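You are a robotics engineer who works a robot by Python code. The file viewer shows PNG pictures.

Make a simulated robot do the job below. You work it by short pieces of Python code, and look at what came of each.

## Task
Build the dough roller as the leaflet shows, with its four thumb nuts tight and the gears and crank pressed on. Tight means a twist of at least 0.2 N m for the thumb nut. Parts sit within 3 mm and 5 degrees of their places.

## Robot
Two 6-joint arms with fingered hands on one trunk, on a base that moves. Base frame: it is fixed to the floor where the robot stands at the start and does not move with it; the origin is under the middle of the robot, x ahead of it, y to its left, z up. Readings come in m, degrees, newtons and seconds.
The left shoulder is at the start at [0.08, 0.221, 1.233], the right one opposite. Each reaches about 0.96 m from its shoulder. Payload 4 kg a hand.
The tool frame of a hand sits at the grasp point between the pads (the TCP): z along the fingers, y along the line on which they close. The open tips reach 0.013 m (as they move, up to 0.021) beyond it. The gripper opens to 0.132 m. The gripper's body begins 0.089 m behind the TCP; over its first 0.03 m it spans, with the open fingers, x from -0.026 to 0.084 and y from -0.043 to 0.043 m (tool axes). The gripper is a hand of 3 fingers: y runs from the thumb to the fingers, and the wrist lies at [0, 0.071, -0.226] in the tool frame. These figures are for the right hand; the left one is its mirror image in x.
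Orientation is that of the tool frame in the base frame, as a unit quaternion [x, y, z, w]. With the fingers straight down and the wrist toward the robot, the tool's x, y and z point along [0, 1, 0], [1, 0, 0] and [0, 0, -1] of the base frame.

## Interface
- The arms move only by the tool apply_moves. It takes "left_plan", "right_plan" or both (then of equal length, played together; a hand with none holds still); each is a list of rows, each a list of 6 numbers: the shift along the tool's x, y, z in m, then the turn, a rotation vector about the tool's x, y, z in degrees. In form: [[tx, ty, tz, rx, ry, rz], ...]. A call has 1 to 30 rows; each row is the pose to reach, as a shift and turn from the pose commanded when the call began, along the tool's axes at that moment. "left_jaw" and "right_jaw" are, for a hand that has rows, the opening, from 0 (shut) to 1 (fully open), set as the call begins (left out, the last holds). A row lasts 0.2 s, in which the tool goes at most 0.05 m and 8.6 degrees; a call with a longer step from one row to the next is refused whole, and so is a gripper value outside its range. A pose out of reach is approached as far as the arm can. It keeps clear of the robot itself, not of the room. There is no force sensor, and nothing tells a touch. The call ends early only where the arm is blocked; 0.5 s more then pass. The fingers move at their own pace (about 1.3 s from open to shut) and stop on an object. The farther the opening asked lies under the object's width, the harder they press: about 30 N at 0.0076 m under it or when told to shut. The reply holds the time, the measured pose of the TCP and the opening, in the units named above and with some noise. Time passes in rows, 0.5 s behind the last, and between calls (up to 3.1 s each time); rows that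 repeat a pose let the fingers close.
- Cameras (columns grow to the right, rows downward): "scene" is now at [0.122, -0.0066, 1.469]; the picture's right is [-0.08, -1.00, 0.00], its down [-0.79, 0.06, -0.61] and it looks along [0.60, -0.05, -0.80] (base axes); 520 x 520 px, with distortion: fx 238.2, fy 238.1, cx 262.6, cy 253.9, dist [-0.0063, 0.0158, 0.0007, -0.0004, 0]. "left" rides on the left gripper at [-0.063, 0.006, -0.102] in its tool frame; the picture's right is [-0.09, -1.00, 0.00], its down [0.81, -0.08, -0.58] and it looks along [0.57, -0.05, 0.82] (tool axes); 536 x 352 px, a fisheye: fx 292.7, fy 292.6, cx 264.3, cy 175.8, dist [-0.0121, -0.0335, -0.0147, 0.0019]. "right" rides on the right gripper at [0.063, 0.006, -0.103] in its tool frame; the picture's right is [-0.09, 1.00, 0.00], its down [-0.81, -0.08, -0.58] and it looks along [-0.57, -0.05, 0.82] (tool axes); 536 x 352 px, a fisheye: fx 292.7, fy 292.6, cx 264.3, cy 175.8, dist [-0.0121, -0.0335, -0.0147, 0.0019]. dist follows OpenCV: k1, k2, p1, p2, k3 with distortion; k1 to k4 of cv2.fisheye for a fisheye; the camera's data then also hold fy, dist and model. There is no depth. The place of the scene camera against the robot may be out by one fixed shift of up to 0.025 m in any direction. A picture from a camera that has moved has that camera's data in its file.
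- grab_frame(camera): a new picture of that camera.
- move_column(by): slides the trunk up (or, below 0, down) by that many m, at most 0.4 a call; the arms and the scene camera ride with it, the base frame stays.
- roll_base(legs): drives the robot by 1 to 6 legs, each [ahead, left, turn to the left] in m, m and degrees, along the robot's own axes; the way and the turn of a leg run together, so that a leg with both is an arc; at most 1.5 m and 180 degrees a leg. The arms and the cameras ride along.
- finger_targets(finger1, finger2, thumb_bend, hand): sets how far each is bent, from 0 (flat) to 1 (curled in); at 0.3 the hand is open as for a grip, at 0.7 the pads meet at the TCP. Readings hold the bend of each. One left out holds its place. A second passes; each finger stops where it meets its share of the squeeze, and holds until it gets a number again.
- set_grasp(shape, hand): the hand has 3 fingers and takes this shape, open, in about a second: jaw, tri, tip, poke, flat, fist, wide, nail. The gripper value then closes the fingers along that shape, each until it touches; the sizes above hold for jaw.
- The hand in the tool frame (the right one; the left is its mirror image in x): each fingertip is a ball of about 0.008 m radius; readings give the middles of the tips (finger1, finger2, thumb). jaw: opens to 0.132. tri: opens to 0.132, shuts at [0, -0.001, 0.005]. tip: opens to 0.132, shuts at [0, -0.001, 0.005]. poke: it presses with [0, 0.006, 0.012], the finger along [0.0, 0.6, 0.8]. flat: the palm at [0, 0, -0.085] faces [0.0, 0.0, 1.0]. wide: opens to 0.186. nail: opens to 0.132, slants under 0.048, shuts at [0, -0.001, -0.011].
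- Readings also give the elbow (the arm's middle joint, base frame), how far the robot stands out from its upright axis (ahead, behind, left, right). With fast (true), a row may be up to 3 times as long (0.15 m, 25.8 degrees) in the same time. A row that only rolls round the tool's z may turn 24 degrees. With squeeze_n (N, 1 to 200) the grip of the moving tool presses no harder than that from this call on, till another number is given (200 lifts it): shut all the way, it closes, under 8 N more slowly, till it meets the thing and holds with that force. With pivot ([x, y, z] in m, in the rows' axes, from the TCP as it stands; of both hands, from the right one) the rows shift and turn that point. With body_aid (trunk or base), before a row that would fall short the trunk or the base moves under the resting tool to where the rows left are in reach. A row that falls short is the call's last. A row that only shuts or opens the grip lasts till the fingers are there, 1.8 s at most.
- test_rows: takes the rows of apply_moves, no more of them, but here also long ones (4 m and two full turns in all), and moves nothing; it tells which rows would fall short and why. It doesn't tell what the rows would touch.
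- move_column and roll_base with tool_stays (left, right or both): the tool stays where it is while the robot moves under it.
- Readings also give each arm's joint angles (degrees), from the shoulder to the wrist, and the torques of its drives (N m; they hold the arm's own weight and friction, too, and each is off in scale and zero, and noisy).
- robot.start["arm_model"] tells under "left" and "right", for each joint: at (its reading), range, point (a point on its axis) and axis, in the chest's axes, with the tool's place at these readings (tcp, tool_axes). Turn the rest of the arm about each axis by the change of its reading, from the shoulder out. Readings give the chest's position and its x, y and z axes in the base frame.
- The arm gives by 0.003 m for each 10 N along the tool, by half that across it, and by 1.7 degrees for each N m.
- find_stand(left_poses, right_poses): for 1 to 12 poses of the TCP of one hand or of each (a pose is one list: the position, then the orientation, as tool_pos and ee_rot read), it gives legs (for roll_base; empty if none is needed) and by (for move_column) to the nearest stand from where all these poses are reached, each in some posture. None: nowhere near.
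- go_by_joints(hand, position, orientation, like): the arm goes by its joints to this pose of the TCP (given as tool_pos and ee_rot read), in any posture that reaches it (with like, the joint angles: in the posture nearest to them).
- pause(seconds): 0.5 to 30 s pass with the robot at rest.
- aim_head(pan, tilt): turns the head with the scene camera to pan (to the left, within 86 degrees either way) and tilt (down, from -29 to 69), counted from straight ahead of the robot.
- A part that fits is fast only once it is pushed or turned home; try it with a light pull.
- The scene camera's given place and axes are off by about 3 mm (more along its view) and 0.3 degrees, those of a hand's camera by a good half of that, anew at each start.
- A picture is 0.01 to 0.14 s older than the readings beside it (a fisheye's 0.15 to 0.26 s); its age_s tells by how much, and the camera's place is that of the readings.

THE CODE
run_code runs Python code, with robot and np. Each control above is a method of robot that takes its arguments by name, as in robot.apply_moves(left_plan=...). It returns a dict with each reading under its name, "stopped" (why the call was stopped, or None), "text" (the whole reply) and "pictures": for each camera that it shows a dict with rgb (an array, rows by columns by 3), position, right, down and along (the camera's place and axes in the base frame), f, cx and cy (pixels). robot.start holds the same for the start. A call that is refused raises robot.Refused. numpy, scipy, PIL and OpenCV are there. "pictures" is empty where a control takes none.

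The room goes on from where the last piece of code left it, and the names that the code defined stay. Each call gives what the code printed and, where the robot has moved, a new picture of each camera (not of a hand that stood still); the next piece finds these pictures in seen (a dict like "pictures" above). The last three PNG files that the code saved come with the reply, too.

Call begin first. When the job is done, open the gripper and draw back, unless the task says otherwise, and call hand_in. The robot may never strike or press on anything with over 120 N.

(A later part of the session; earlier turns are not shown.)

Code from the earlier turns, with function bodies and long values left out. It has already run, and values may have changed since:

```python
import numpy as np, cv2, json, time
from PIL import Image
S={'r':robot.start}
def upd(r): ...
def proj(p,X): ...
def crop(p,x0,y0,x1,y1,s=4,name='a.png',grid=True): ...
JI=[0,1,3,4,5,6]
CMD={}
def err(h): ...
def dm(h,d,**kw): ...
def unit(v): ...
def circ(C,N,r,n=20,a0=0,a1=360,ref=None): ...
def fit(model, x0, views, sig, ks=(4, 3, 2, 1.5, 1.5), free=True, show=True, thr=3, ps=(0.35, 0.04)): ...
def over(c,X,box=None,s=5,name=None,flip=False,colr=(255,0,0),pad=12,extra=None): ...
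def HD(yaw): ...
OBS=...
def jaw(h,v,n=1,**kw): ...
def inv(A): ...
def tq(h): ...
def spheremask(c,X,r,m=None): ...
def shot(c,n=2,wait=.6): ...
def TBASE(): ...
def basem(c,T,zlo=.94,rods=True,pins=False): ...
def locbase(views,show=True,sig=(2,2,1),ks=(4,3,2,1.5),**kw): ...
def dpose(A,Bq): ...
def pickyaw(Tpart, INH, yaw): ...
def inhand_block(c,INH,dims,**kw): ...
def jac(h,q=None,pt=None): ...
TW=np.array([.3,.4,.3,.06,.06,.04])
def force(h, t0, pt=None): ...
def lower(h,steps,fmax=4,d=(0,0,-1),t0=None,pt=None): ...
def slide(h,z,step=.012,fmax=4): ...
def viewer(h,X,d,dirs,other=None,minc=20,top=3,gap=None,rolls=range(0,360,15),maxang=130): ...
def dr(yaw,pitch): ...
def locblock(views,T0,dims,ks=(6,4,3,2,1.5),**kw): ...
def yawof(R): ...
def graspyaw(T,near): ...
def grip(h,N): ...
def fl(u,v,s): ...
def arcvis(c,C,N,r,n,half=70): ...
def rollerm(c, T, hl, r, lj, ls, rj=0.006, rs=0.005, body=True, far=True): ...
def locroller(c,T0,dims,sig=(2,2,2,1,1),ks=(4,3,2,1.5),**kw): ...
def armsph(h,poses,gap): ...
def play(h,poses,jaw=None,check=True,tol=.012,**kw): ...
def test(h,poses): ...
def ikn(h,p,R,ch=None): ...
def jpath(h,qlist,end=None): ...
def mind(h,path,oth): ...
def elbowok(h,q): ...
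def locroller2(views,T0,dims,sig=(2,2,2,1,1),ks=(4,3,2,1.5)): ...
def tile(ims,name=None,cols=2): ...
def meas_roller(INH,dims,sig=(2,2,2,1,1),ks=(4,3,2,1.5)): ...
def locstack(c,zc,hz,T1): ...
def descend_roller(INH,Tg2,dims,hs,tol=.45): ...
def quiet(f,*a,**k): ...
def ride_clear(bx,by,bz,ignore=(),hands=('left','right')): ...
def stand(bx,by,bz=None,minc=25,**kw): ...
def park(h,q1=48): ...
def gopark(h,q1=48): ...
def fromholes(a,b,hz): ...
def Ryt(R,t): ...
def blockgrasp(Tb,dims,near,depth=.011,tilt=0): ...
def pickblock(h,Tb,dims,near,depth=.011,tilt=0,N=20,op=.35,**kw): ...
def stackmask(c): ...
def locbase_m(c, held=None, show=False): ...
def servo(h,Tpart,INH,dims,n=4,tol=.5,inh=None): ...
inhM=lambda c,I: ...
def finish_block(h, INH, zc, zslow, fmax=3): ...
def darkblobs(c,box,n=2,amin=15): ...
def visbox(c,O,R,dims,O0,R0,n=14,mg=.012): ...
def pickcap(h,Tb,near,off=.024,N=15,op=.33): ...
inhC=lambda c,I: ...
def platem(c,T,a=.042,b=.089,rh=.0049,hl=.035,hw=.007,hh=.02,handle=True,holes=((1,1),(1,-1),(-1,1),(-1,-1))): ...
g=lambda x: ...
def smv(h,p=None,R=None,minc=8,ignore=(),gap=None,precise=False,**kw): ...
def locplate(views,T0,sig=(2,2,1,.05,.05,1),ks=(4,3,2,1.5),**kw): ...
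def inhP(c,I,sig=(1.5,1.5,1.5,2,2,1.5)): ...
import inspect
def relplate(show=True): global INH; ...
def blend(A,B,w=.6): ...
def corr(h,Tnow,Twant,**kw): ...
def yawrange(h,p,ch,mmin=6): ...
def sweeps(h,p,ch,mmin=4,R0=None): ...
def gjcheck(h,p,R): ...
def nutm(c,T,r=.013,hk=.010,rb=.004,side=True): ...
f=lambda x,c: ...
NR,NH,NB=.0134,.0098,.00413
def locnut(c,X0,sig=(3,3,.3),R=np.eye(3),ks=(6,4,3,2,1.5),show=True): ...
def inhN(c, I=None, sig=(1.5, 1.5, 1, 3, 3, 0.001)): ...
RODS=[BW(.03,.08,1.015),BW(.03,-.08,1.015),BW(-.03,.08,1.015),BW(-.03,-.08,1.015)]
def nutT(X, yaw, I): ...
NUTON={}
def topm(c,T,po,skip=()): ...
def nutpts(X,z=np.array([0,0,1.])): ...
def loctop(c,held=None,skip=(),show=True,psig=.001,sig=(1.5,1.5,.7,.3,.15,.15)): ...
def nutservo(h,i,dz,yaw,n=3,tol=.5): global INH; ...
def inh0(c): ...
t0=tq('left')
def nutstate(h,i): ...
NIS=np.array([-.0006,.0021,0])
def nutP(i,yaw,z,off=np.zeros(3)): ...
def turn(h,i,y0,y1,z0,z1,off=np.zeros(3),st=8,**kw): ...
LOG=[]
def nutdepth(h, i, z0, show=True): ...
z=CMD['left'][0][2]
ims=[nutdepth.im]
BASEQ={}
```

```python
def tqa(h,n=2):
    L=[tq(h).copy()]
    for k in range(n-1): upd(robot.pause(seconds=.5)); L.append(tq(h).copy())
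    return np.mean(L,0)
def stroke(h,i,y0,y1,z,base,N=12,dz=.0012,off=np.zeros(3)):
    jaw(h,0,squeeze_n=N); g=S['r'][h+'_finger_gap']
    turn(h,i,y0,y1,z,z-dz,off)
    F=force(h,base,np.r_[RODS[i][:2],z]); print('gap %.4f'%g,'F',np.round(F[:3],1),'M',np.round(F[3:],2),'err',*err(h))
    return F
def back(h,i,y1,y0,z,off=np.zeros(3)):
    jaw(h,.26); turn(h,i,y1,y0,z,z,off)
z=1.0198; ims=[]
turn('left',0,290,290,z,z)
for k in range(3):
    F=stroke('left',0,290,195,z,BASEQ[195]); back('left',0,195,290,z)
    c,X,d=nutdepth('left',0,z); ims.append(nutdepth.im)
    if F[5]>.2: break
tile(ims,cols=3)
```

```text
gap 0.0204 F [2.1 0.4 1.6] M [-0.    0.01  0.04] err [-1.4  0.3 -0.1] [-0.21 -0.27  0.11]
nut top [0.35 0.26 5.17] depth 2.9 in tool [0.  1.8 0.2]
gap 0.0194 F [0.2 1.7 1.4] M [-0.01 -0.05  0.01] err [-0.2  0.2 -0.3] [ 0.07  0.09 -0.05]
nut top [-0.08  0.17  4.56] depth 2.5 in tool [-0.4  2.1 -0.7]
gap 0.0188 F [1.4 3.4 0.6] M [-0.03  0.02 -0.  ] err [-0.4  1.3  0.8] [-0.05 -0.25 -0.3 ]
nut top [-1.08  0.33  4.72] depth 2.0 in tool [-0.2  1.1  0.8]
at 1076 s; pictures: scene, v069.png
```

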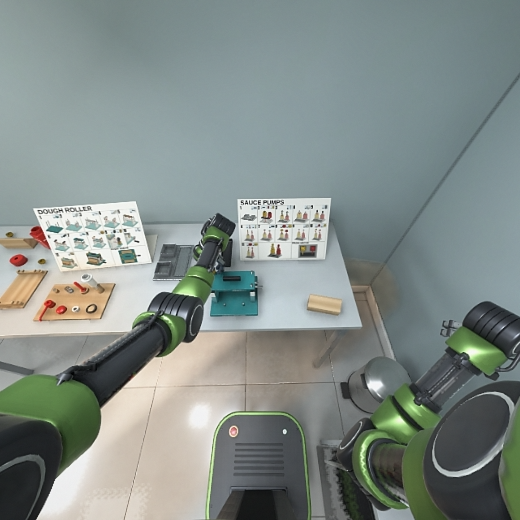

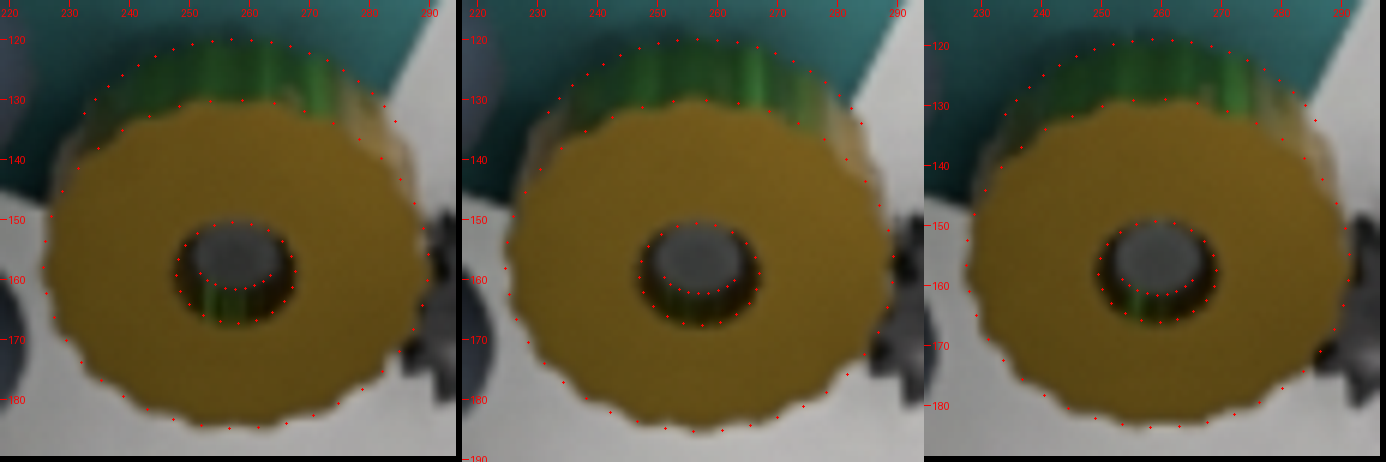

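```python
src=inspect.getsource(nutdepth).replace('np.arange(0.6,7,.1)','np.arange(-1.5,7,.1)'); exec(src)
ims=[]
for k in range(8):
    z=max(1.0168,z-.0004)
    F=stroke('left',0,290,195,z,BASEQ[195],dz=.0008)
    if F[5]>.15: break
    back('left',0,195,290,z)
    c,X,d=nutdepth('left',0,z); ims.append(nutdepth.im)
c,X,d=nutdepth('left',0,z); ims.append(nutdepth.im)
tile(ims,cols=4)
```

```text
gap 0.0199 F [-1.5  4.1  1.2] M [-0.07 -0.11 -0.04] err [-0.5 -0.5  0.2] [ 0.18 -0.14 -0.3 ]
nut top [ 0.02 -0.06  4.01] depth 1.6 in tool [0.7 2.2 0.3]
gap 0.0188 F [ 1.8  4.1 -0.8] M [-0.04  0.03 -0.02] err [-1.7  2.4 -0.1] [ 0.02 -0.16 -0.46]
nut top [-0.22 -0.44  3.98] depth 1.6 in tool [ 0.7  1.9 -0.6]
gap 0.0183 F [ 1.   4.2 -1.8] M [-0.03  0.   -0.02] err [-0.   1.1  1.1] [ 0.09 -0.07 -0.21]
nut top [-1.2  -0.1   3.55] depth 1.1 in tool [0.7 1.9 0.8]
gap 0.0185 F [0.8 4.5 0.1] M [-0.2  -0.09 -0.08] err [0.5 1.3 2. ] [ 0.11 -0.23 -0.14]
nut top [-0.9  -1.14  3.11] depth 0.7 in tool [0.4 0.9 0.7]
gap 0.0176 F [-1.1  4.3 -1.3] M [-0.07 -0.16 -0.08] err [-1.7 -0.6  0.8] [ 0.09 -0.07 -0.14]
nut top [-0.33 -0.46  2.92] depth 0.6 in tool [ 1.2  1.6 -0.5]
gap 0.0178 F [ 1.2  5.2 -1. ] M [-0.05  0.02 -0.05] err [-2.7  0.7 -0. ] [ 0.27 -0.21 -0.05]
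nut top [-0.54 -0.08  2.41] depth 0.3 in tool [ 0.2  2.  -0.7]
gap 0.0186 F [ 2.   4.3 -1.2] M [-0.03  0.   -0.04] err [-0.5 -0.1 -0.9] [-0.02  0.16 -0.21]
nut top [-1.36  0.24  2.36] depth 0.0 in tool [ 0.2  1.8 -0.7]
gap 0.0190 F [ 2.   5.2 -1.3] M [-0.08  0.01  0.03] err [-0.8 -0.1  0.7] [-0.02  0.16 -0.05]
nut top [-0.01 -0.85  2.31] depth -0.2 in tool [0.9 1.5 0.7]
nut top [-0.01 -0.81  2.32] depth -0.2 in tool [1.  1.5 0.8]
at 1154 s; pictures: scene, left, v070.png
```

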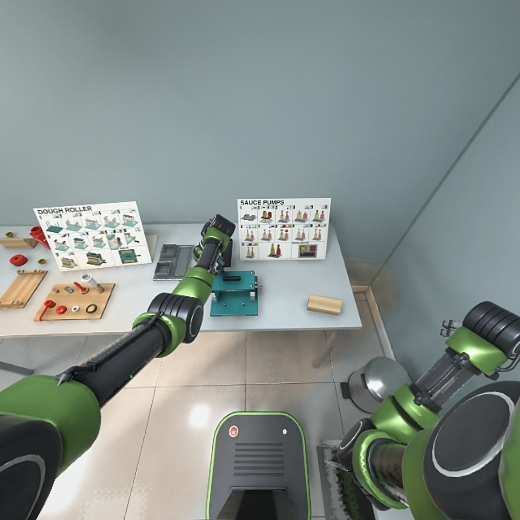

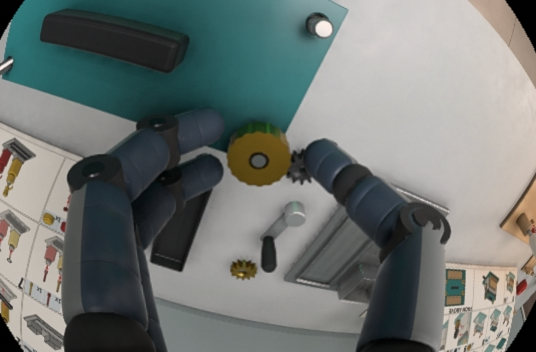

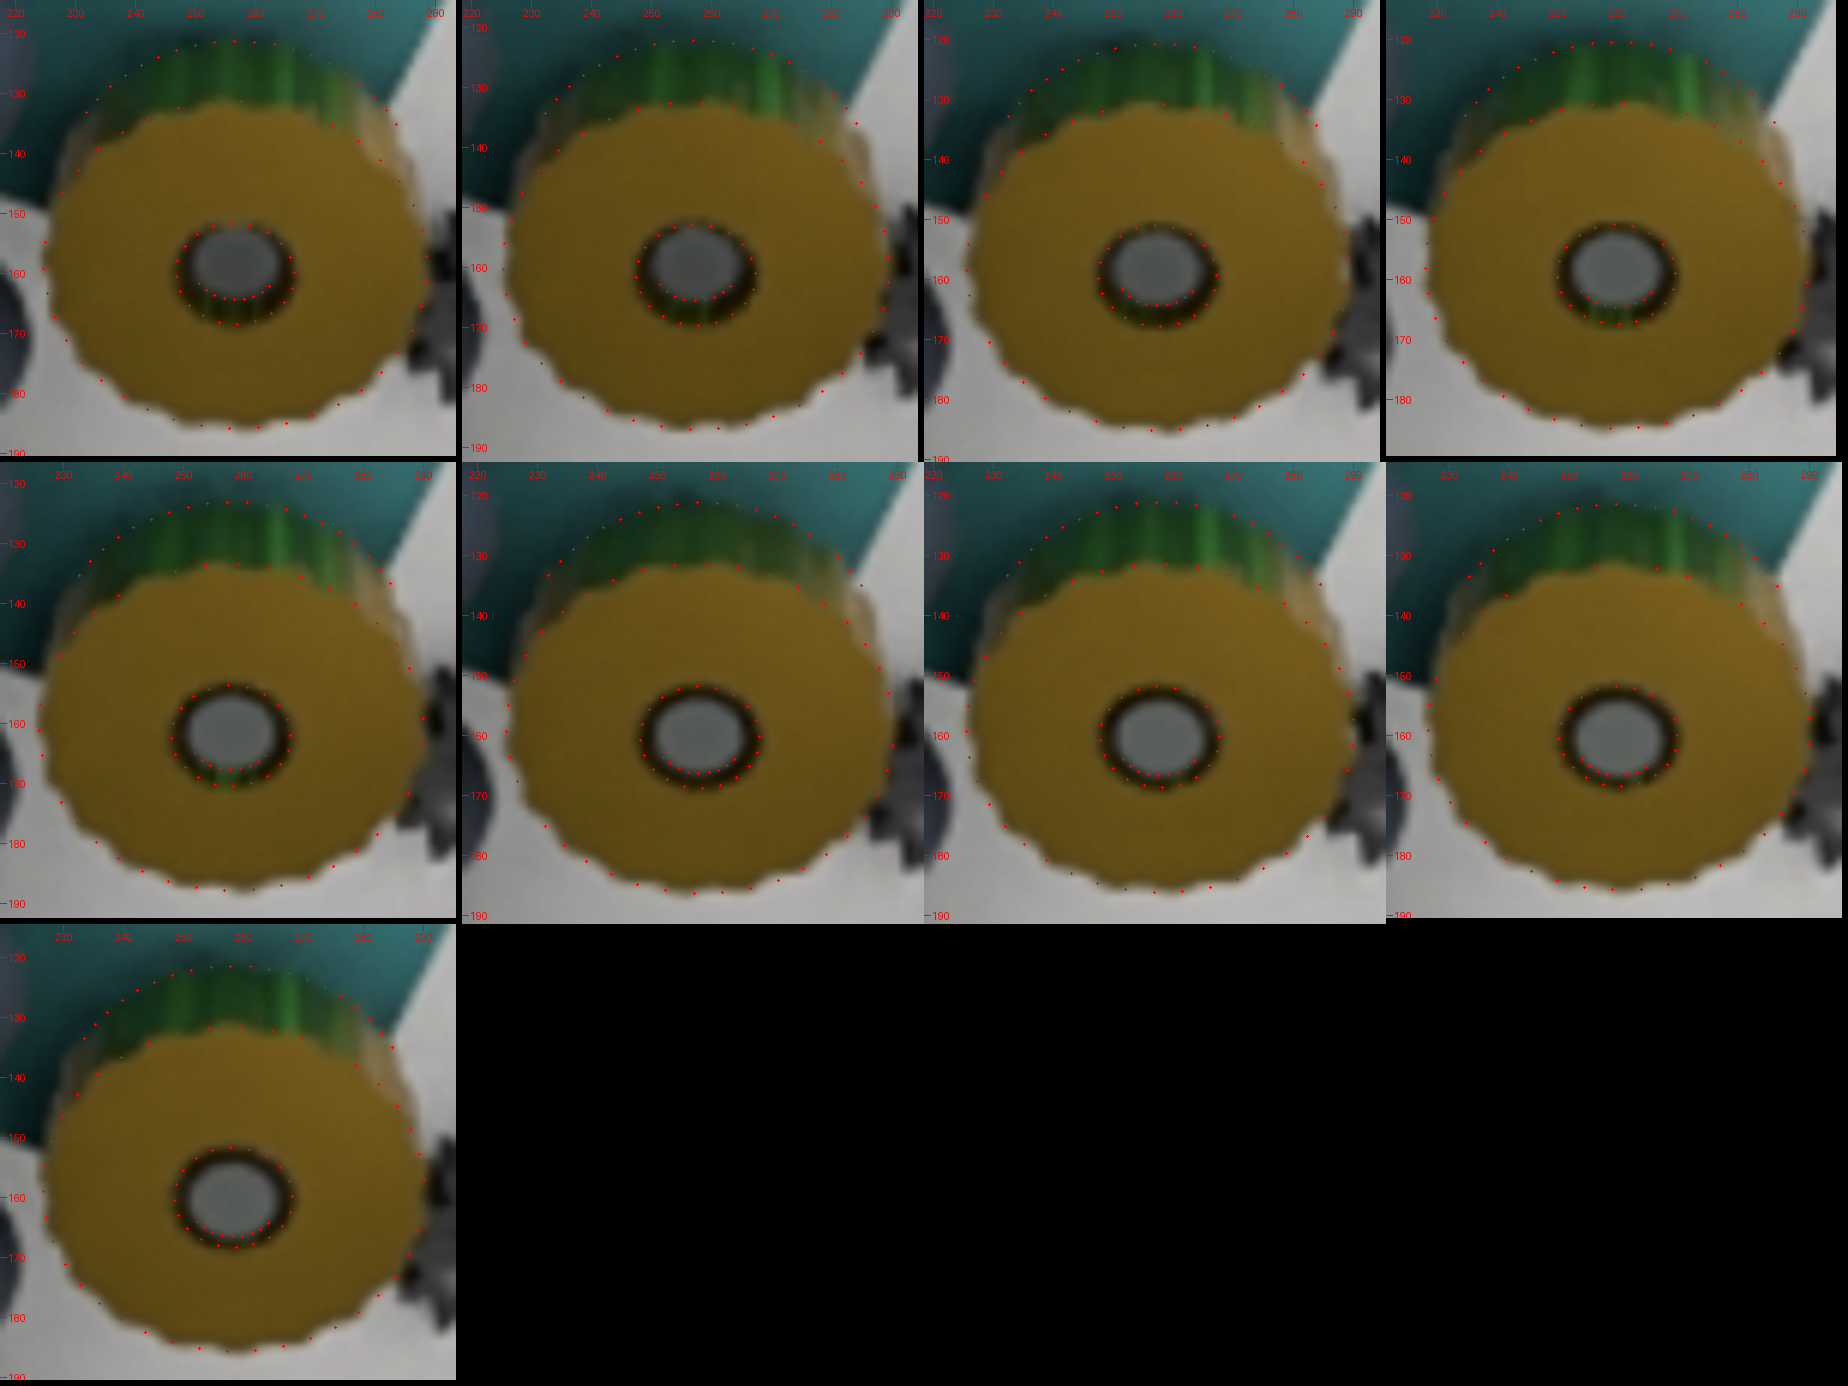

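```python
ims=[]; off=np.array([0.0002,.0006,0])
for k in range(6):
    z=1.0168
    F=stroke('left',0,290,195,z,BASEQ[195],dz=.0006,off=off)
    if F[5]>.12: break
    back('left',0,195,290,z)
    c,X,d=nutdepth('left',0,z); ims.append(nutdepth.im)
c,X,d=nutdepth('left',0,z); ims.append(nutdepth.im)
tile(ims,cols=4); print(S['r']['left_fingertips'])
```

```text
gap 0.0185 F [ 2.2 -0.8  0.1] M [-0.17  0.    0.08] err [-0.3 -3.3  1.3] [ 0.    0.   -0.05]
nut top [-0.49 -0.31  1.54] depth -0.2 in tool [0.1 1.5 0. ]
gap 0.0193 F [ 1.  -4.  -0.4] M [-0.03 -0.16  0.07] err [ 0.6 -4.1  1. ] [-0.16 -0.02  0.11]
nut top [-0.5  -0.64  2.13] depth -0.3 in tool [ 0.6  1.4 -0.1]
gap 0.0203 F [ 3.  -3.5  0.3] M [-0.02  0.    0.11] err [ 0.7 -4.9  0.3] [ 0.09 -0.07 -0.05]
nut top [-0.95 -0.38  1.59] depth -0.2 in tool [0.5 0.7 0.3]
gap 0.0212 F [ 3.  -7.5  0.2] M [-0.   -0.01  0.21] err [-0.3 -5.1  0.2] [-0.14 -0.18  0.11]
nut top [-1.12  0.78  1.74] depth -0.1 in tool [-5.6  1.3  0. ]
[[-0.0126, 0.0197, 0.0048], [0.0115, 0.0109, 0.0042], [-0.0004, -0.0181, 0.0024]]
at 1189 s; pictures: scene, left, v071.png
```

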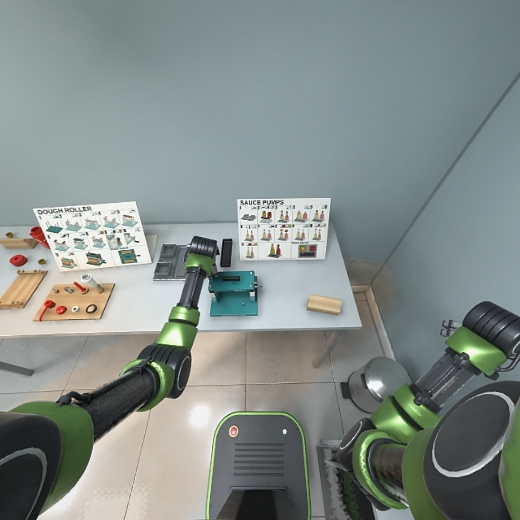

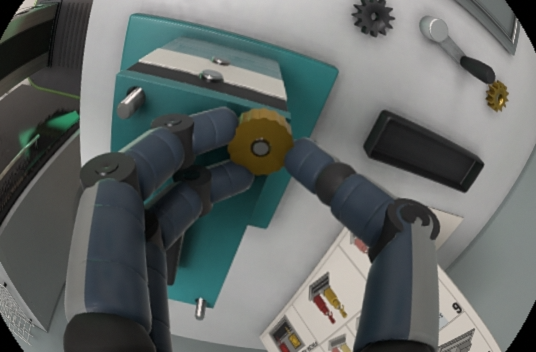

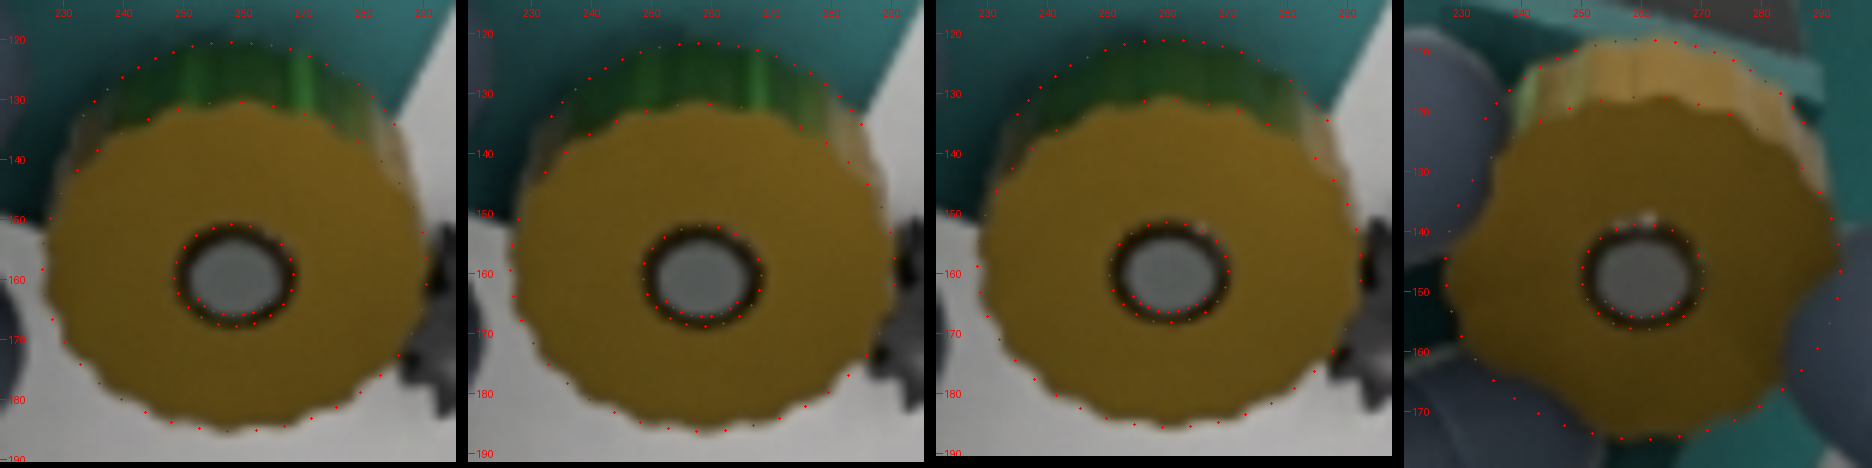

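```python
back('left',0,195,255,z)
def lobes(c,X,n=None):
    g=cv2.GaussianBlur(c['rgb'].astype(np.float32),(0,0),.5); yel=(g[...,0]+g[...,1])/2-g[...,2]; yel=yel/(g.mean(2)+8)
    th=np.radians(np.arange(0,360,1.5)); rr=np.arange(.0118,.0150,.0001)
    P=X+np.stack([np.outer(np.cos(th),rr),np.outer(np.sin(th),rr),np.zeros((len(th),len(rr)))],-1).reshape(-1,3)
    a=proj(c,P).astype(np.float32); v=cv2.remap(yel,a[None,:,0],a[None,:,1],cv2.INTER_LINEAR)[0].reshape(len(th),-1)
    m=cv2.remap(c['mask'].astype(np.float32),a[None,:,0],a[None,:,1],cv2.INTER_LINEAR)[0].reshape(len(th),-1).min(1)>.9
    vv=unit(np.r_[(X-c['position'])[:2],0]); far=(np.cos(th)*vv[0]+np.sin(th)*vv[1])>0.15
    s=((v-v[:,-3:].mean(1,keepdims=True))/(v[:,:3].mean(1,keepdims=True)-v[:,-3:].mean(1,keepdims=True))).clip(0,1).sum(1)*.1
    ok=m&far; t=th[ok]; s=s[ok]; out={}
    for k in ([n] if n else range(14,25)):
        A=np.stack([np.cos(k*t),np.sin(k*t),np.ones_like(t),np.cos(t),np.sin(t)],1); w=np.linalg.lstsq(A,s,rcond=None)[0]
        out[k]=(round(float(np.hypot(w[0],w[1])),3),round(float(np.degrees(np.arctan2(w[1],w[0]))/k%(360/k)),2))
    return out[n] if n else out
c,X,d=nutdepth('left',0,z); print(lobes(c,X))
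YS=[255,252,249,246,243,240,237]; BQ={}
turn('left',0,255,258,z,z)
for y in YS:
    turn('left',0,y+3,y,z,z); BQ[y]=tqa('left'); c,X,d=nutdepth('left',0,z,False); print(y,np.round(BQ[y],2),lobes(c,X,18),lobes(c,X,20))
print(TW,JI)
```

```text
nut top [-0.57 -0.13  1.27] depth 0.0 in tool [-0.2  0.4 -0.3]
{14: (0.038, 18.42), 15: (0.018, 21.9), 16: (0.047, 3.12), 17: (0.095, 5.24), 18: (0.152, 5.31), 19: (0.122, 4.42), 20: (0.037, 0.91), 21: (0.062, 12.78), 22: (0.043, 9.84), 23: (0.035, 4.39), 24: (0.035, 1.69)}
255 [ 0.46 17.84  0.14  7.63 -0.47 -0.02  0.  ] (0.166, 5.34) (0.026, 3.88)
252 [ 0.2  18.3   0.16  7.47 -0.49  0.03  0.02] (0.151, 5.55) (0.037, 17.58)
249 [ 0.29 17.38  0.12  7.89 -0.45  0.09  0.01] (0.159, 5.26) (0.018, 0.31)
246 [ 0.05 17.25  0.15  8.   -0.45  0.09 -0.  ] (0.173, 4.78) (0.01, 3.41)
243 [ 0.   17.16  0.12  7.99 -0.5   0.12  0.04] (0.17, 4.9) (0.019, 4.2)
240 [ 0.43 16.88  0.13  7.78 -0.42  0.15 -0.  ] (0.169, 4.85) (0.02, 4.27)
237 [ 0.44 16.8   0.14  8.04 -0.42  0.16  0.  ] (0.151, 5.04) (0.027, 5.08)
[0.3  0.4  0.3  0.06 0.06 0.04] [0, 1, 3, 4, 5, 6]
at 1206 s; pictures: scene, left
```

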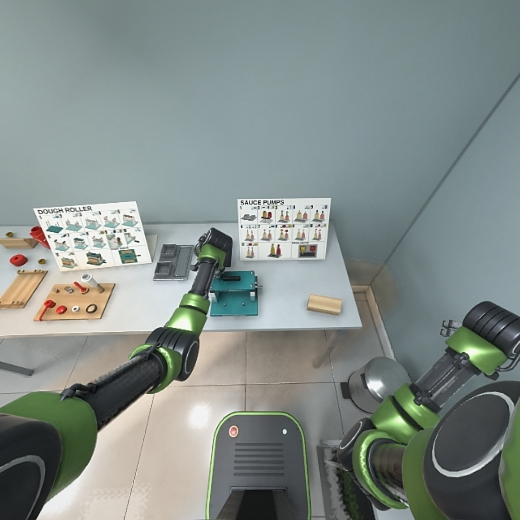

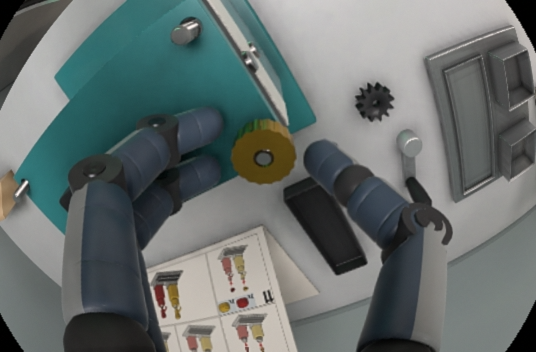

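```python
def smoothbase(BQ):
    ys=np.array(sorted(BQ)); A=np.stack([np.ones(len(ys)),ys-ys.mean()],1); w=np.linalg.lstsq(A,np.array([BQ[y] for y in ys]),rcond=None)[0]
    return lambda y: w[0]+w[1]*(y-ys.mean())
def wrench(h,t0,pt,n=3):
    t=tqa(h,n); Jm=jac(h,pt=pt); d=(t-t0)[JI]; A=-Jm.T/TW[:,None]; pr=np.diag([1/50]*3+[1/.3]*2+[1/5])
    return np.linalg.lstsq(np.vstack([A,pr]),np.r_[d/TW,np.zeros(6)],rcond=None)[0]
bf=smoothbase(BQ)
turn('left',0,237,258,z,z); jaw('left',0,squeeze_n=28); upd(robot.pause(seconds=.5))
print(S['r']['left_finger_gap'],S['r']['left_fingertips'])
pt=np.r_[RODS[0][:2],1.011]
print(258,np.round(wrench('left',bf(258),pt),2))
for y in YS:
    turn('left',0,y+3,y,z,z); F=wrench('left',bf(y),pt); c,X,d=nutdepth('left',0,z,False)
    print(y,np.round(F,2),lobes(c,X,18),d,'in tool',np.round(c['T'][1].T@(X-c['T'][0])*1000,1),dpose(c['T'],CMD['left']))
    if F[5]>.4: break
tile([nutdepth.im])
```

```text
0.0188 [[-0.0125, 0.0151, 0.0043], [0.0121, 0.0157, 0.0055], [0.0001, -0.0166, 0.0032]]
258 [-1.24  2.21 -3.27 -0.07  0.03  0.03]
255 [-0.77  2.11 -3.49 -0.07  0.04  0.14] (0.194, 4.5) 0.0 in tool [-0.3  1.4 -1.3] (array([-1.13, -0.1 , -1.47]), array([-0.35,  0.26,  0.21]))
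252 [-0.24  1.86 -3.39 -0.06  0.07  0.23] (0.16, 3.87) -0.1 in tool [-0.3  1.4 -0.6] (array([-1.2 , -0.1 , -0.36]), array([-0.31,  0.  ,  0.22]))
249 [ 1.93  1.73 -3.95 -0.08  0.07  0.14] (0.165, 4.16) -0.1 in tool [-1.1  1.4 -0.9] (array([-1.  , -0.71, -1.2 ]), array([-0.33,  0.1 ,  0.02]))
246 [ 3.25  1.17 -3.66 -0.02  0.02  0.13] (0.158, 3.64) -0.1 in tool [-1.9  1.  -1.1] (array([-0.11, -1.35, -1.05]), array([-0.35,  0.01,  0.2 ]))
243 [ 4.5  -0.21 -4.19  0.03 -0.05  0.2 ] (0.163, 3.79) -0.2 in tool [-2.1  0.9 -0.7] (array([-0.91, -1.49, -0.97]), array([-0.35,  0.1 ,  0.12]))
240 [ 4.   -0.21 -4.42 -0.03 -0.16  0.22] (0.16, 3.23) -0.3 in tool [-2.3  0.7 -0.3] (array([-0.97, -2.39, -0.43]), array([-0.3 ,  0.11,  0.38]))
237 [ 4.32 -0.08 -4.34  0.04 -0.09  0.26] (0.144, 1.89) -0.2 in tool [-2.6  0.7 -0.6] (array([ 0.72, -2.01, -0.81]), array([-0.25, -0.07,  0.33]))
at 1227 s; pictures: scene, left, v072.png
```

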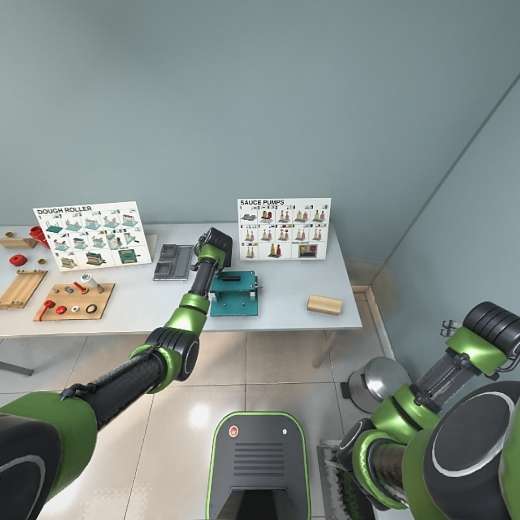

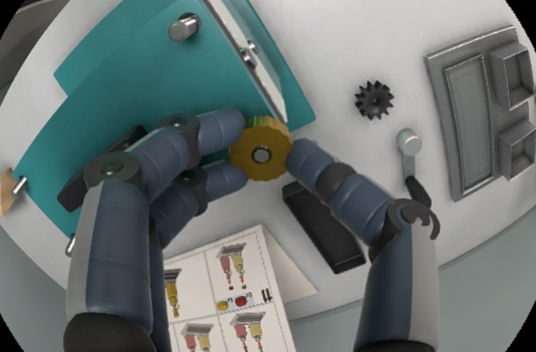

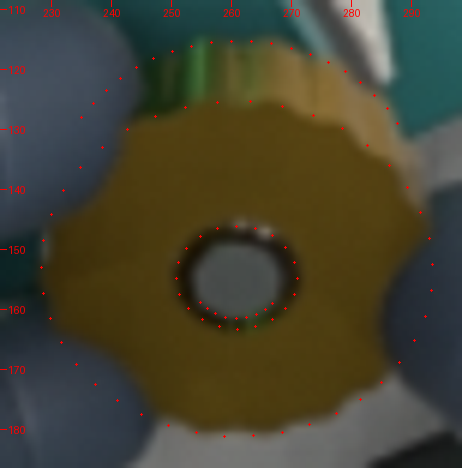

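```python
def baseline(h,i,y0,y1,z,st=8):
    ys=np.linspace(y0,y1,int(round(abs(y0-y1)/st))+1); T=[]
    turn(h,i,(yawof(CMD[h][1])+270)%360 if False else YAW[h],y0+3,z,z); y=y0+3
    for yy in ys: turn(h,i,y,yy,z,z); y=yy; T.append(tq(h).copy())
    YAW[h]=y; u=lambda y:(y-(y0+y1)/2)/50
    w=np.linalg.lstsq(np.stack([u(ys)**k for k in range(3)],1),np.array(T),rcond=None)[0]
    print('resid',np.round(np.std(np.array(T)-np.stack([u(ys)**k for k in range(3)],1)@w,0),3))
    return lambda y: w[0]+w[1]*u(y)+w[2]*u(y)**2
YAW={'left':237}
jaw('left',.26); c,X,d=nutdepth('left',0,z); print('released',lobes(c,X,18))
bf=baseline('left',0,284,200,z,7)
turn('left',0,200,275,z,z); YAW['left']=275
c,X,d=nutdepth('left',0,z); print('before',lobes(c,X,18))
jaw('left',0,squeeze_n=200); upd(robot.pause(seconds=.5))
print(S['r']['left_finger_gap'],S['r']['left_fingertips'])
print(np.round(wrench('left',bf(275),pt),2))
y=275
for k in range(10):
    turn('left',0,y,y-5,z,z); y-=5; YAW['left']=y; F1=wrench('left',bf(y),pt,1); F=wrench('left',bf(y),pt); c,X,d=nutdepth('left',0,z,False)
    print(y,'first %.2f'%F1[5],np.round(F,2),lobes(c,X,18),'in tool',np.round(c['T'][1].T@(X-c['T'][0])*1000,1),dpose(c['T'],CMD['left'])[1],np.round(np.array(S['r']['left_fingertips'])[:,1]*1000))
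    if F[5]>.42 or np.hypot(F[0],F[1])>9: break
tile([nutdepth.im])
```

```text
nut top [-0.76  0.74  2.06] depth -0.1 in tool [-0.6 -0.1  0.1]
released (0.153, 2.0)
resid [0.242 0.135 0.032 0.15  0.03  0.04  0.024]
nut top [-0.45  0.41  1.95] depth -0.1 in tool [0.9 1.5 0.6]
before (0.178, 2.49)
0.0189 [[-0.0116, 0.0153, 0.0039], [0.0114, 0.017, 0.0047], [0.0002, -0.0175, 0.0039]]
[-1.78  1.57 -2.96  0.03 -0.18 -0.13]
270 first 0.02 [-2.87  3.12 -3.64 -0.03 -0.13 -0.06] (0.177, 3.21) in tool [ 0.5  1.5 -0.2] [-0.42  0.29  0.31] [ 15.  17. -18.]
265 first 0.19 [-1.    3.22 -3.76 -0.04 -0.11  0.11] (0.2, 2.09) in tool [-0.   1.3 -0.7] [-0.32  0.14  0.25] [ 15.  16. -18.]
260 first 0.23 [-1.13  2.16 -3.38 -0.01 -0.17  0.16] (0.113, 0.74) in tool [ 0.2  1.2 -0.2] [-0.48  0.31  0.55] [ 15.  16. -18.]
255 first 0.21 [-2.43  2.35 -2.07 -0.05 -0.11  0.16] (0.151, 19.44) in tool [ 0.7  1.2 -0.2] [-0.44 -0.12  0.31] [ 14.  16. -18.]
250 first 0.26 [-3.89  4.13 -1.27 -0.06 -0.1   0.19] (0.142, 15.07) in tool [ 0.6  1.2 -0.2] [-0.3   0.14  0.19] [ 14.  16. -18.]
245 first 0.25 [-3.75  4.61 -1.01 -0.1  -0.11  0.17] (0.161, 10.7) in tool [ 0.5  1.2 -0.2] [-0.39  0.34  0.66] [ 14.  16. -18.]
240 first 0.28 [-4.43  4.39 -1.34 -0.14 -0.19  0.17] (0.169, 7.1) in tool [ 0.2  1.3 -0.6] [-0.29  0.1   0.41] [ 14.  16. -18.]
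235 first 0.31 [-3.37  4.62 -1.13 -0.13 -0.07  0.22] (0.171, 2.52) in tool [ 0.3  1.3 -0.3] [-0.22  0.29  0.35] [ 14.  16. -18.]
230 first 0.28 [-3.78  4.97 -3.3  -0.17 -0.12  0.2 ] (0.15, 17.71) in tool [ 0.2  1.3 -0.3] [-0.05  0.26  0.59] [ 14.  16. -18.]
225 first 0.12 [-3.44  6.67 -2.55 -0.32 -0.17  0.15] (0.161, 13.15) in tool [ 0.2  1.2 -0.1] [-0.03  0.21  0.38] [ 14.  16. -18.]
at 1271 s; pictures: scene, left, v073.png
```

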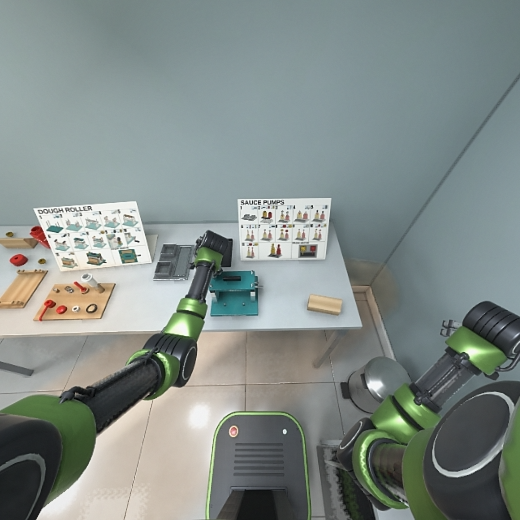

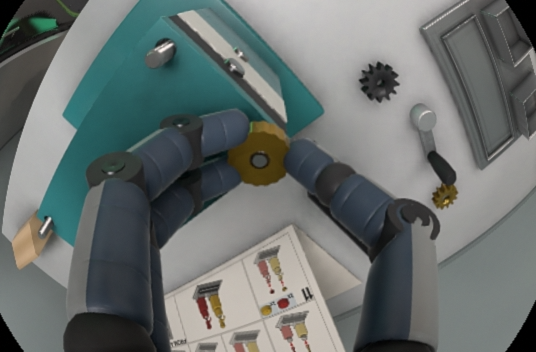

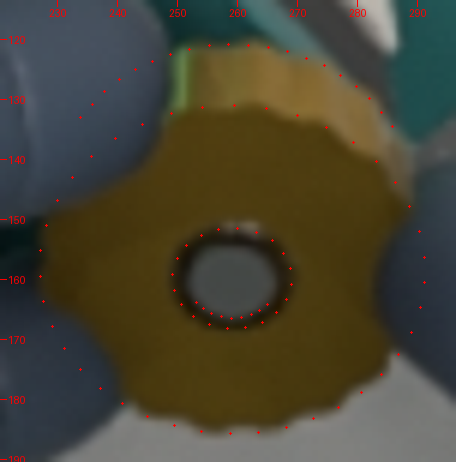

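```python
for k in range(5):
    turn('left',0,y,y-5,z,z); y-=5; YAW['left']=y; F1=wrench('left',bf(y),pt,1); F=wrench('left',bf(y),pt); c,X,d=nutdepth('left',0,z,False)
    print(y,'first %.2f'%F1[5],np.round(F,2),lobes(c,X,18),d,'in tool',np.round(c['T'][1].T@(X-c['T'][0])*1000,1),dpose(c['T'],CMD['left'])[1],np.round(np.array(S['r']['left_fingertips'])[:,1]*1000))
    if F[5]>.42 or np.hypot(F[0],F[1])>11: break
jaw('left',.26); F=wrench('left',bf(y),pt); c,X,d=nutdepth('left',0,z); print('released',np.round(F,2),lobes(c,X,18))
Tt=loctop(c,nutpts(X),skip=(0,)); tile([loctop.im],cols=1)
```

```text
220 first 0.33 [-2.75  5.95 -3.03 -0.24 -0.06  0.22] (0.165, 8.89) -0.3 in tool [0.3 1.3 0.1] [0.02 0.39 0.46] [ 14.  16. -18.]
215 first 0.30 [-3.11  6.59 -2.95 -0.26 -0.03  0.21] (0.198, 5.06) -0.1 in tool [-0.1  1.4 -0.3] [-0.37 -0.01  0.38] [ 14.  16. -18.]
210 first 0.30 [-2.82  8.25 -2.71 -0.28 -0.06  0.2 ] (0.141, 0.09) -0.1 in tool [0.1 1.3 0.1] [-0.14  0.28  0.48] [ 14.  15. -18.]
205 first 0.27 [-1.35  8.57 -3.86 -0.32 -0.07  0.2 ] (0.151, 15.31) -0.1 in tool [-0.1  1.2 -0.2] [0.04 0.25 0.52] [ 14.  15. -18.]
200 first 0.07 [ 0.46  7.14 -3.52 -0.26  0.04  0.01] (0.147, 13.26) -0.3 in tool [-1.1  1.4  0.2] [-0.19  0.11  0.09] [ 15.  15. -18.]
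nut top [-0.87  0.74  1.78] depth -0.1 in tool [-2.7 -0.2 -0.1]
released [-0.08  0.72 -0.39 -0.21 -0.07 -0.16] (0.162, 13.45)
fit [-1.0413 -0.8402 -1.2175  0.1118 -0.0742  0.0934 -0.      0.     -0.    ] 
 sd [0.075  0.167  0.2547 0.0781 0.1103 0.1451 0.001  0.001  0.0005] med px 0.28 n 85/159
at 1286 s; pictures: scene, left, v074.png
```

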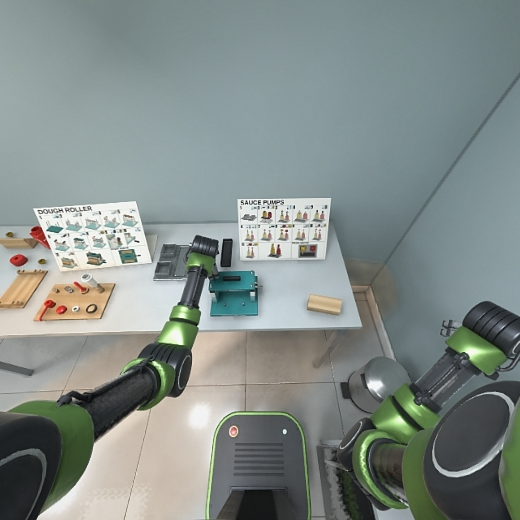

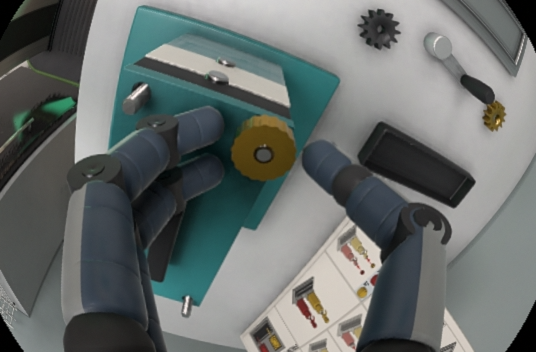

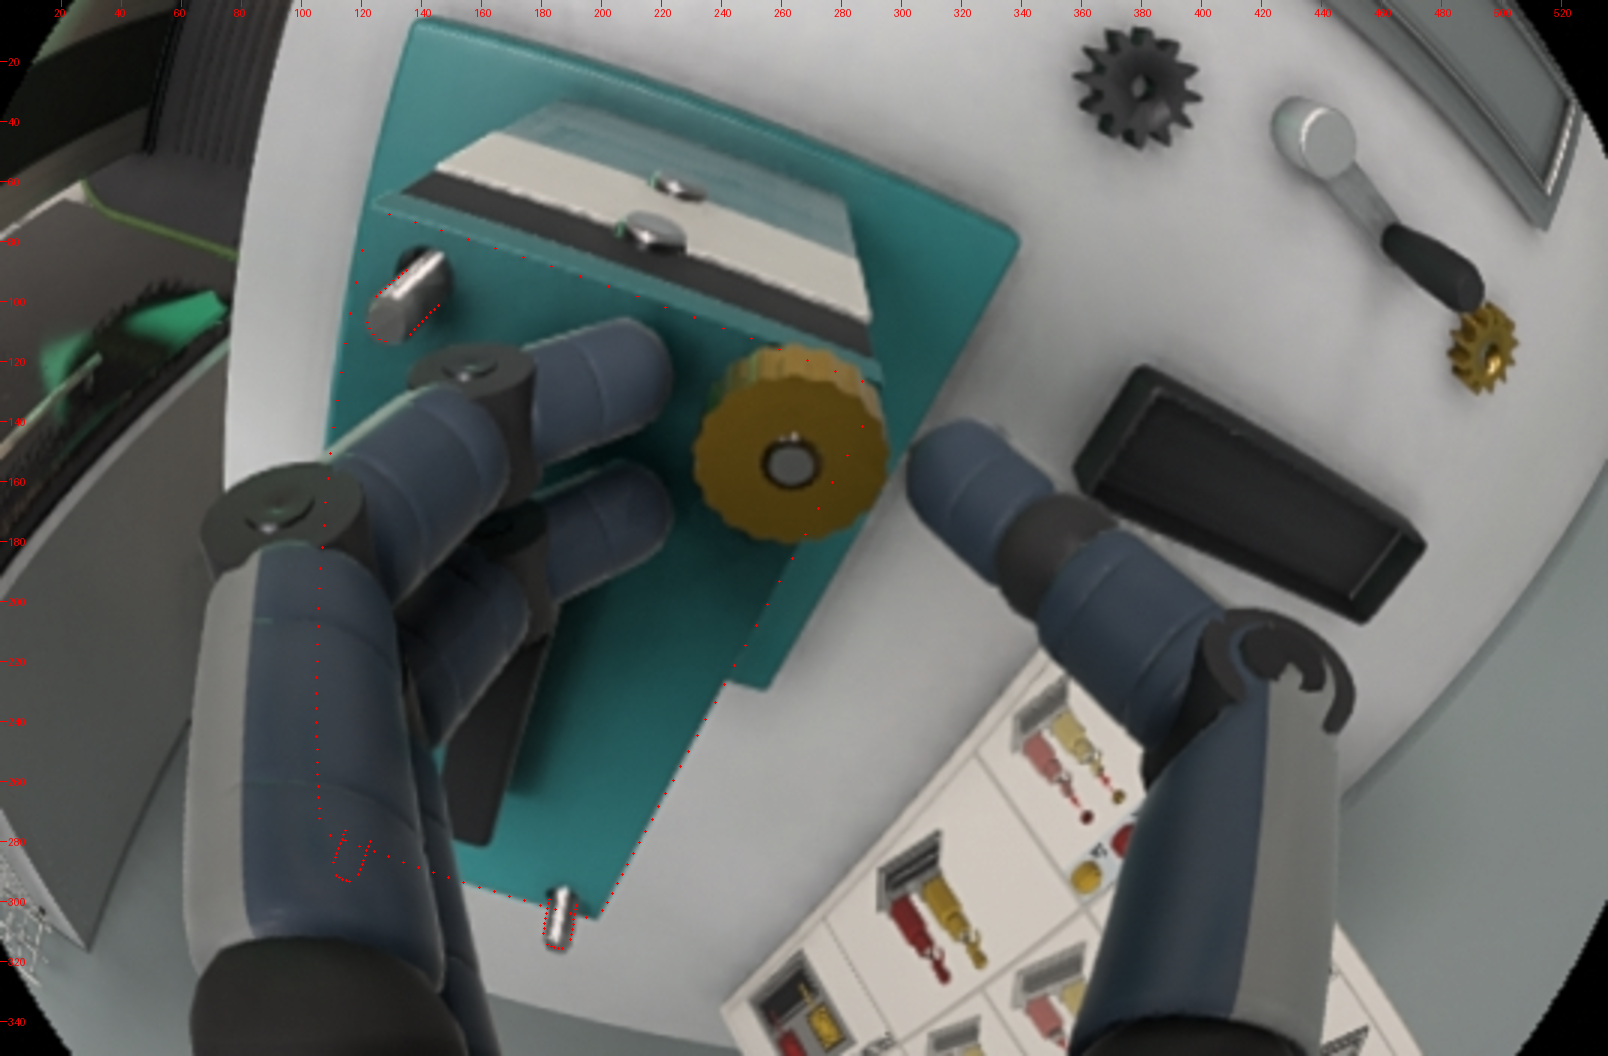

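```python
NIS=np.array([0.0,.0013,0]); off=np.array([-.0006,.0003,0])
def tighten(h,i,y0,y1,z,bf,off,st=6,mmax=.45):
    turn(h,i,YAW[h],y0,z,z,off); YAW[h]=y0; pt=np.r_[RODS[i][:2],1.011]
    c,X,d=nutdepth(h,i,z,False); a=lobes(c,X,18)[1]; tot=0; print('before',a,'in tool',np.round(c['T'][1].T@(X-c['T'][0])*1000,1))
    jaw(h,0,squeeze_n=200); y=y0; Ms=[]
    while y-st>=y1-.1:
        turn(h,i,y,y-st,z,z,off); y-=st; YAW[h]=y; F=wrench(h,bf(y),pt,1); c,X,d=nutdepth(h,i,z,False); b=lobes(c,X,18)[1]
        da=(a-b+7)%20-7; tot+=da; a=b; Ms.append(F[5])
        print(y,np.round(F[:3],1),'Mz %.2f'%F[5],'nut +%.1f = %.1f'%(da,tot),'in tool',np.round(c['T'][1].T@(X-c['T'][0])*1000,1),'yaw lag',dpose(c['T'],CMD[h])[1][2])
        if np.mean(Ms[-2:])>mmax or np.hypot(F[0],F[1])>11: break
    jaw(h,.26); return tot,Ms
tot,Ms=tighten('left',0,282,204,z,bf,off)
```

```text
before 13.05 in tool [0.9 0.3 0.2]
276 [-0.1  1.6 -3.2] Mz 0.14 nut +-0.8 = -0.8 in tool [ 0.8  0.7 -0.4] yaw lag 0.37
270 [-1.   2.  -3.4] Mz 0.23 nut +1.3 = 0.4 in tool [ 0.7  0.8 -0.4] yaw lag 0.37
264 [-1.3  3.6 -1.6] Mz 0.36 nut +-1.0 = -0.6 in tool [ 0.9  0.7 -0.7] yaw lag 0.7
258 [-0.8  3.8 -3.4] Mz 0.44 nut +3.4 = 2.9 in tool [ 0.6  0.7 -0.7] yaw lag 0.83
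252 [-0.4  3.5 -3.3] Mz 0.46 nut +6.1 = 9.0 in tool [ 0.7  0.5 -0.4] yaw lag 0.57
at 1300 s; pictures: scene, left
```

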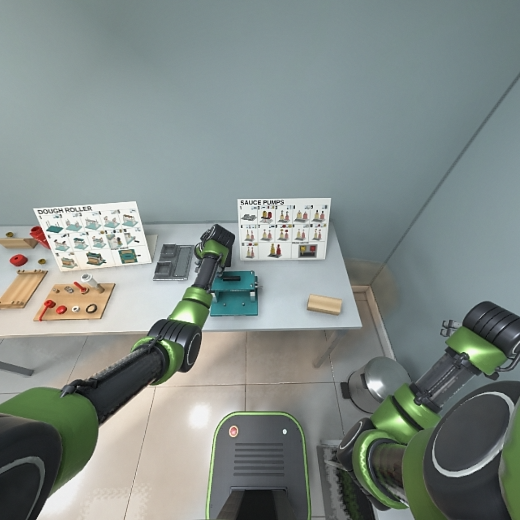

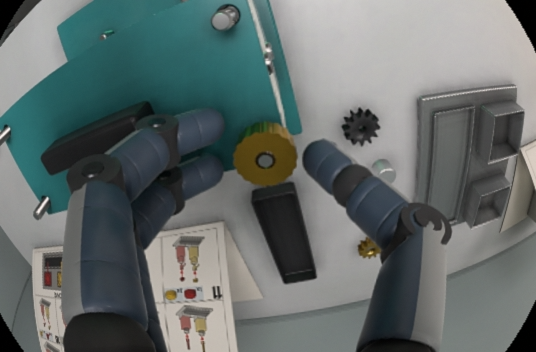

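```python
NUTON[0]=1.0165; OBS['nut0']=(tuple(RODS[0][:2]),0,(.0135,.0135),1.0165)
dm('left',[0,0,.05],step=.02); jaw('left',.6); smv('left',[.50,-.50,1.13],HD(245),minc=15)
stand(-.12,.30,1.53)
c=shot('left'); s=shot('scene')
tile([Image.fromarray(c['rgb']).resize((1072,704),Image.LANCZOS),crop(s,150,150,400,340,3.5,None)])
```

```text
ride [(103, 'rod2'), (282, 'rod3')]
base [-0.1138, 0.2952, -0.3] [-0.1116, 0.2984, 1.5762] [1.0, -0.0031, -0.0019] [0.627, 0.29, 0.301, 0.625]
at 1312 s; pictures: scene, right, left, v075.png
```

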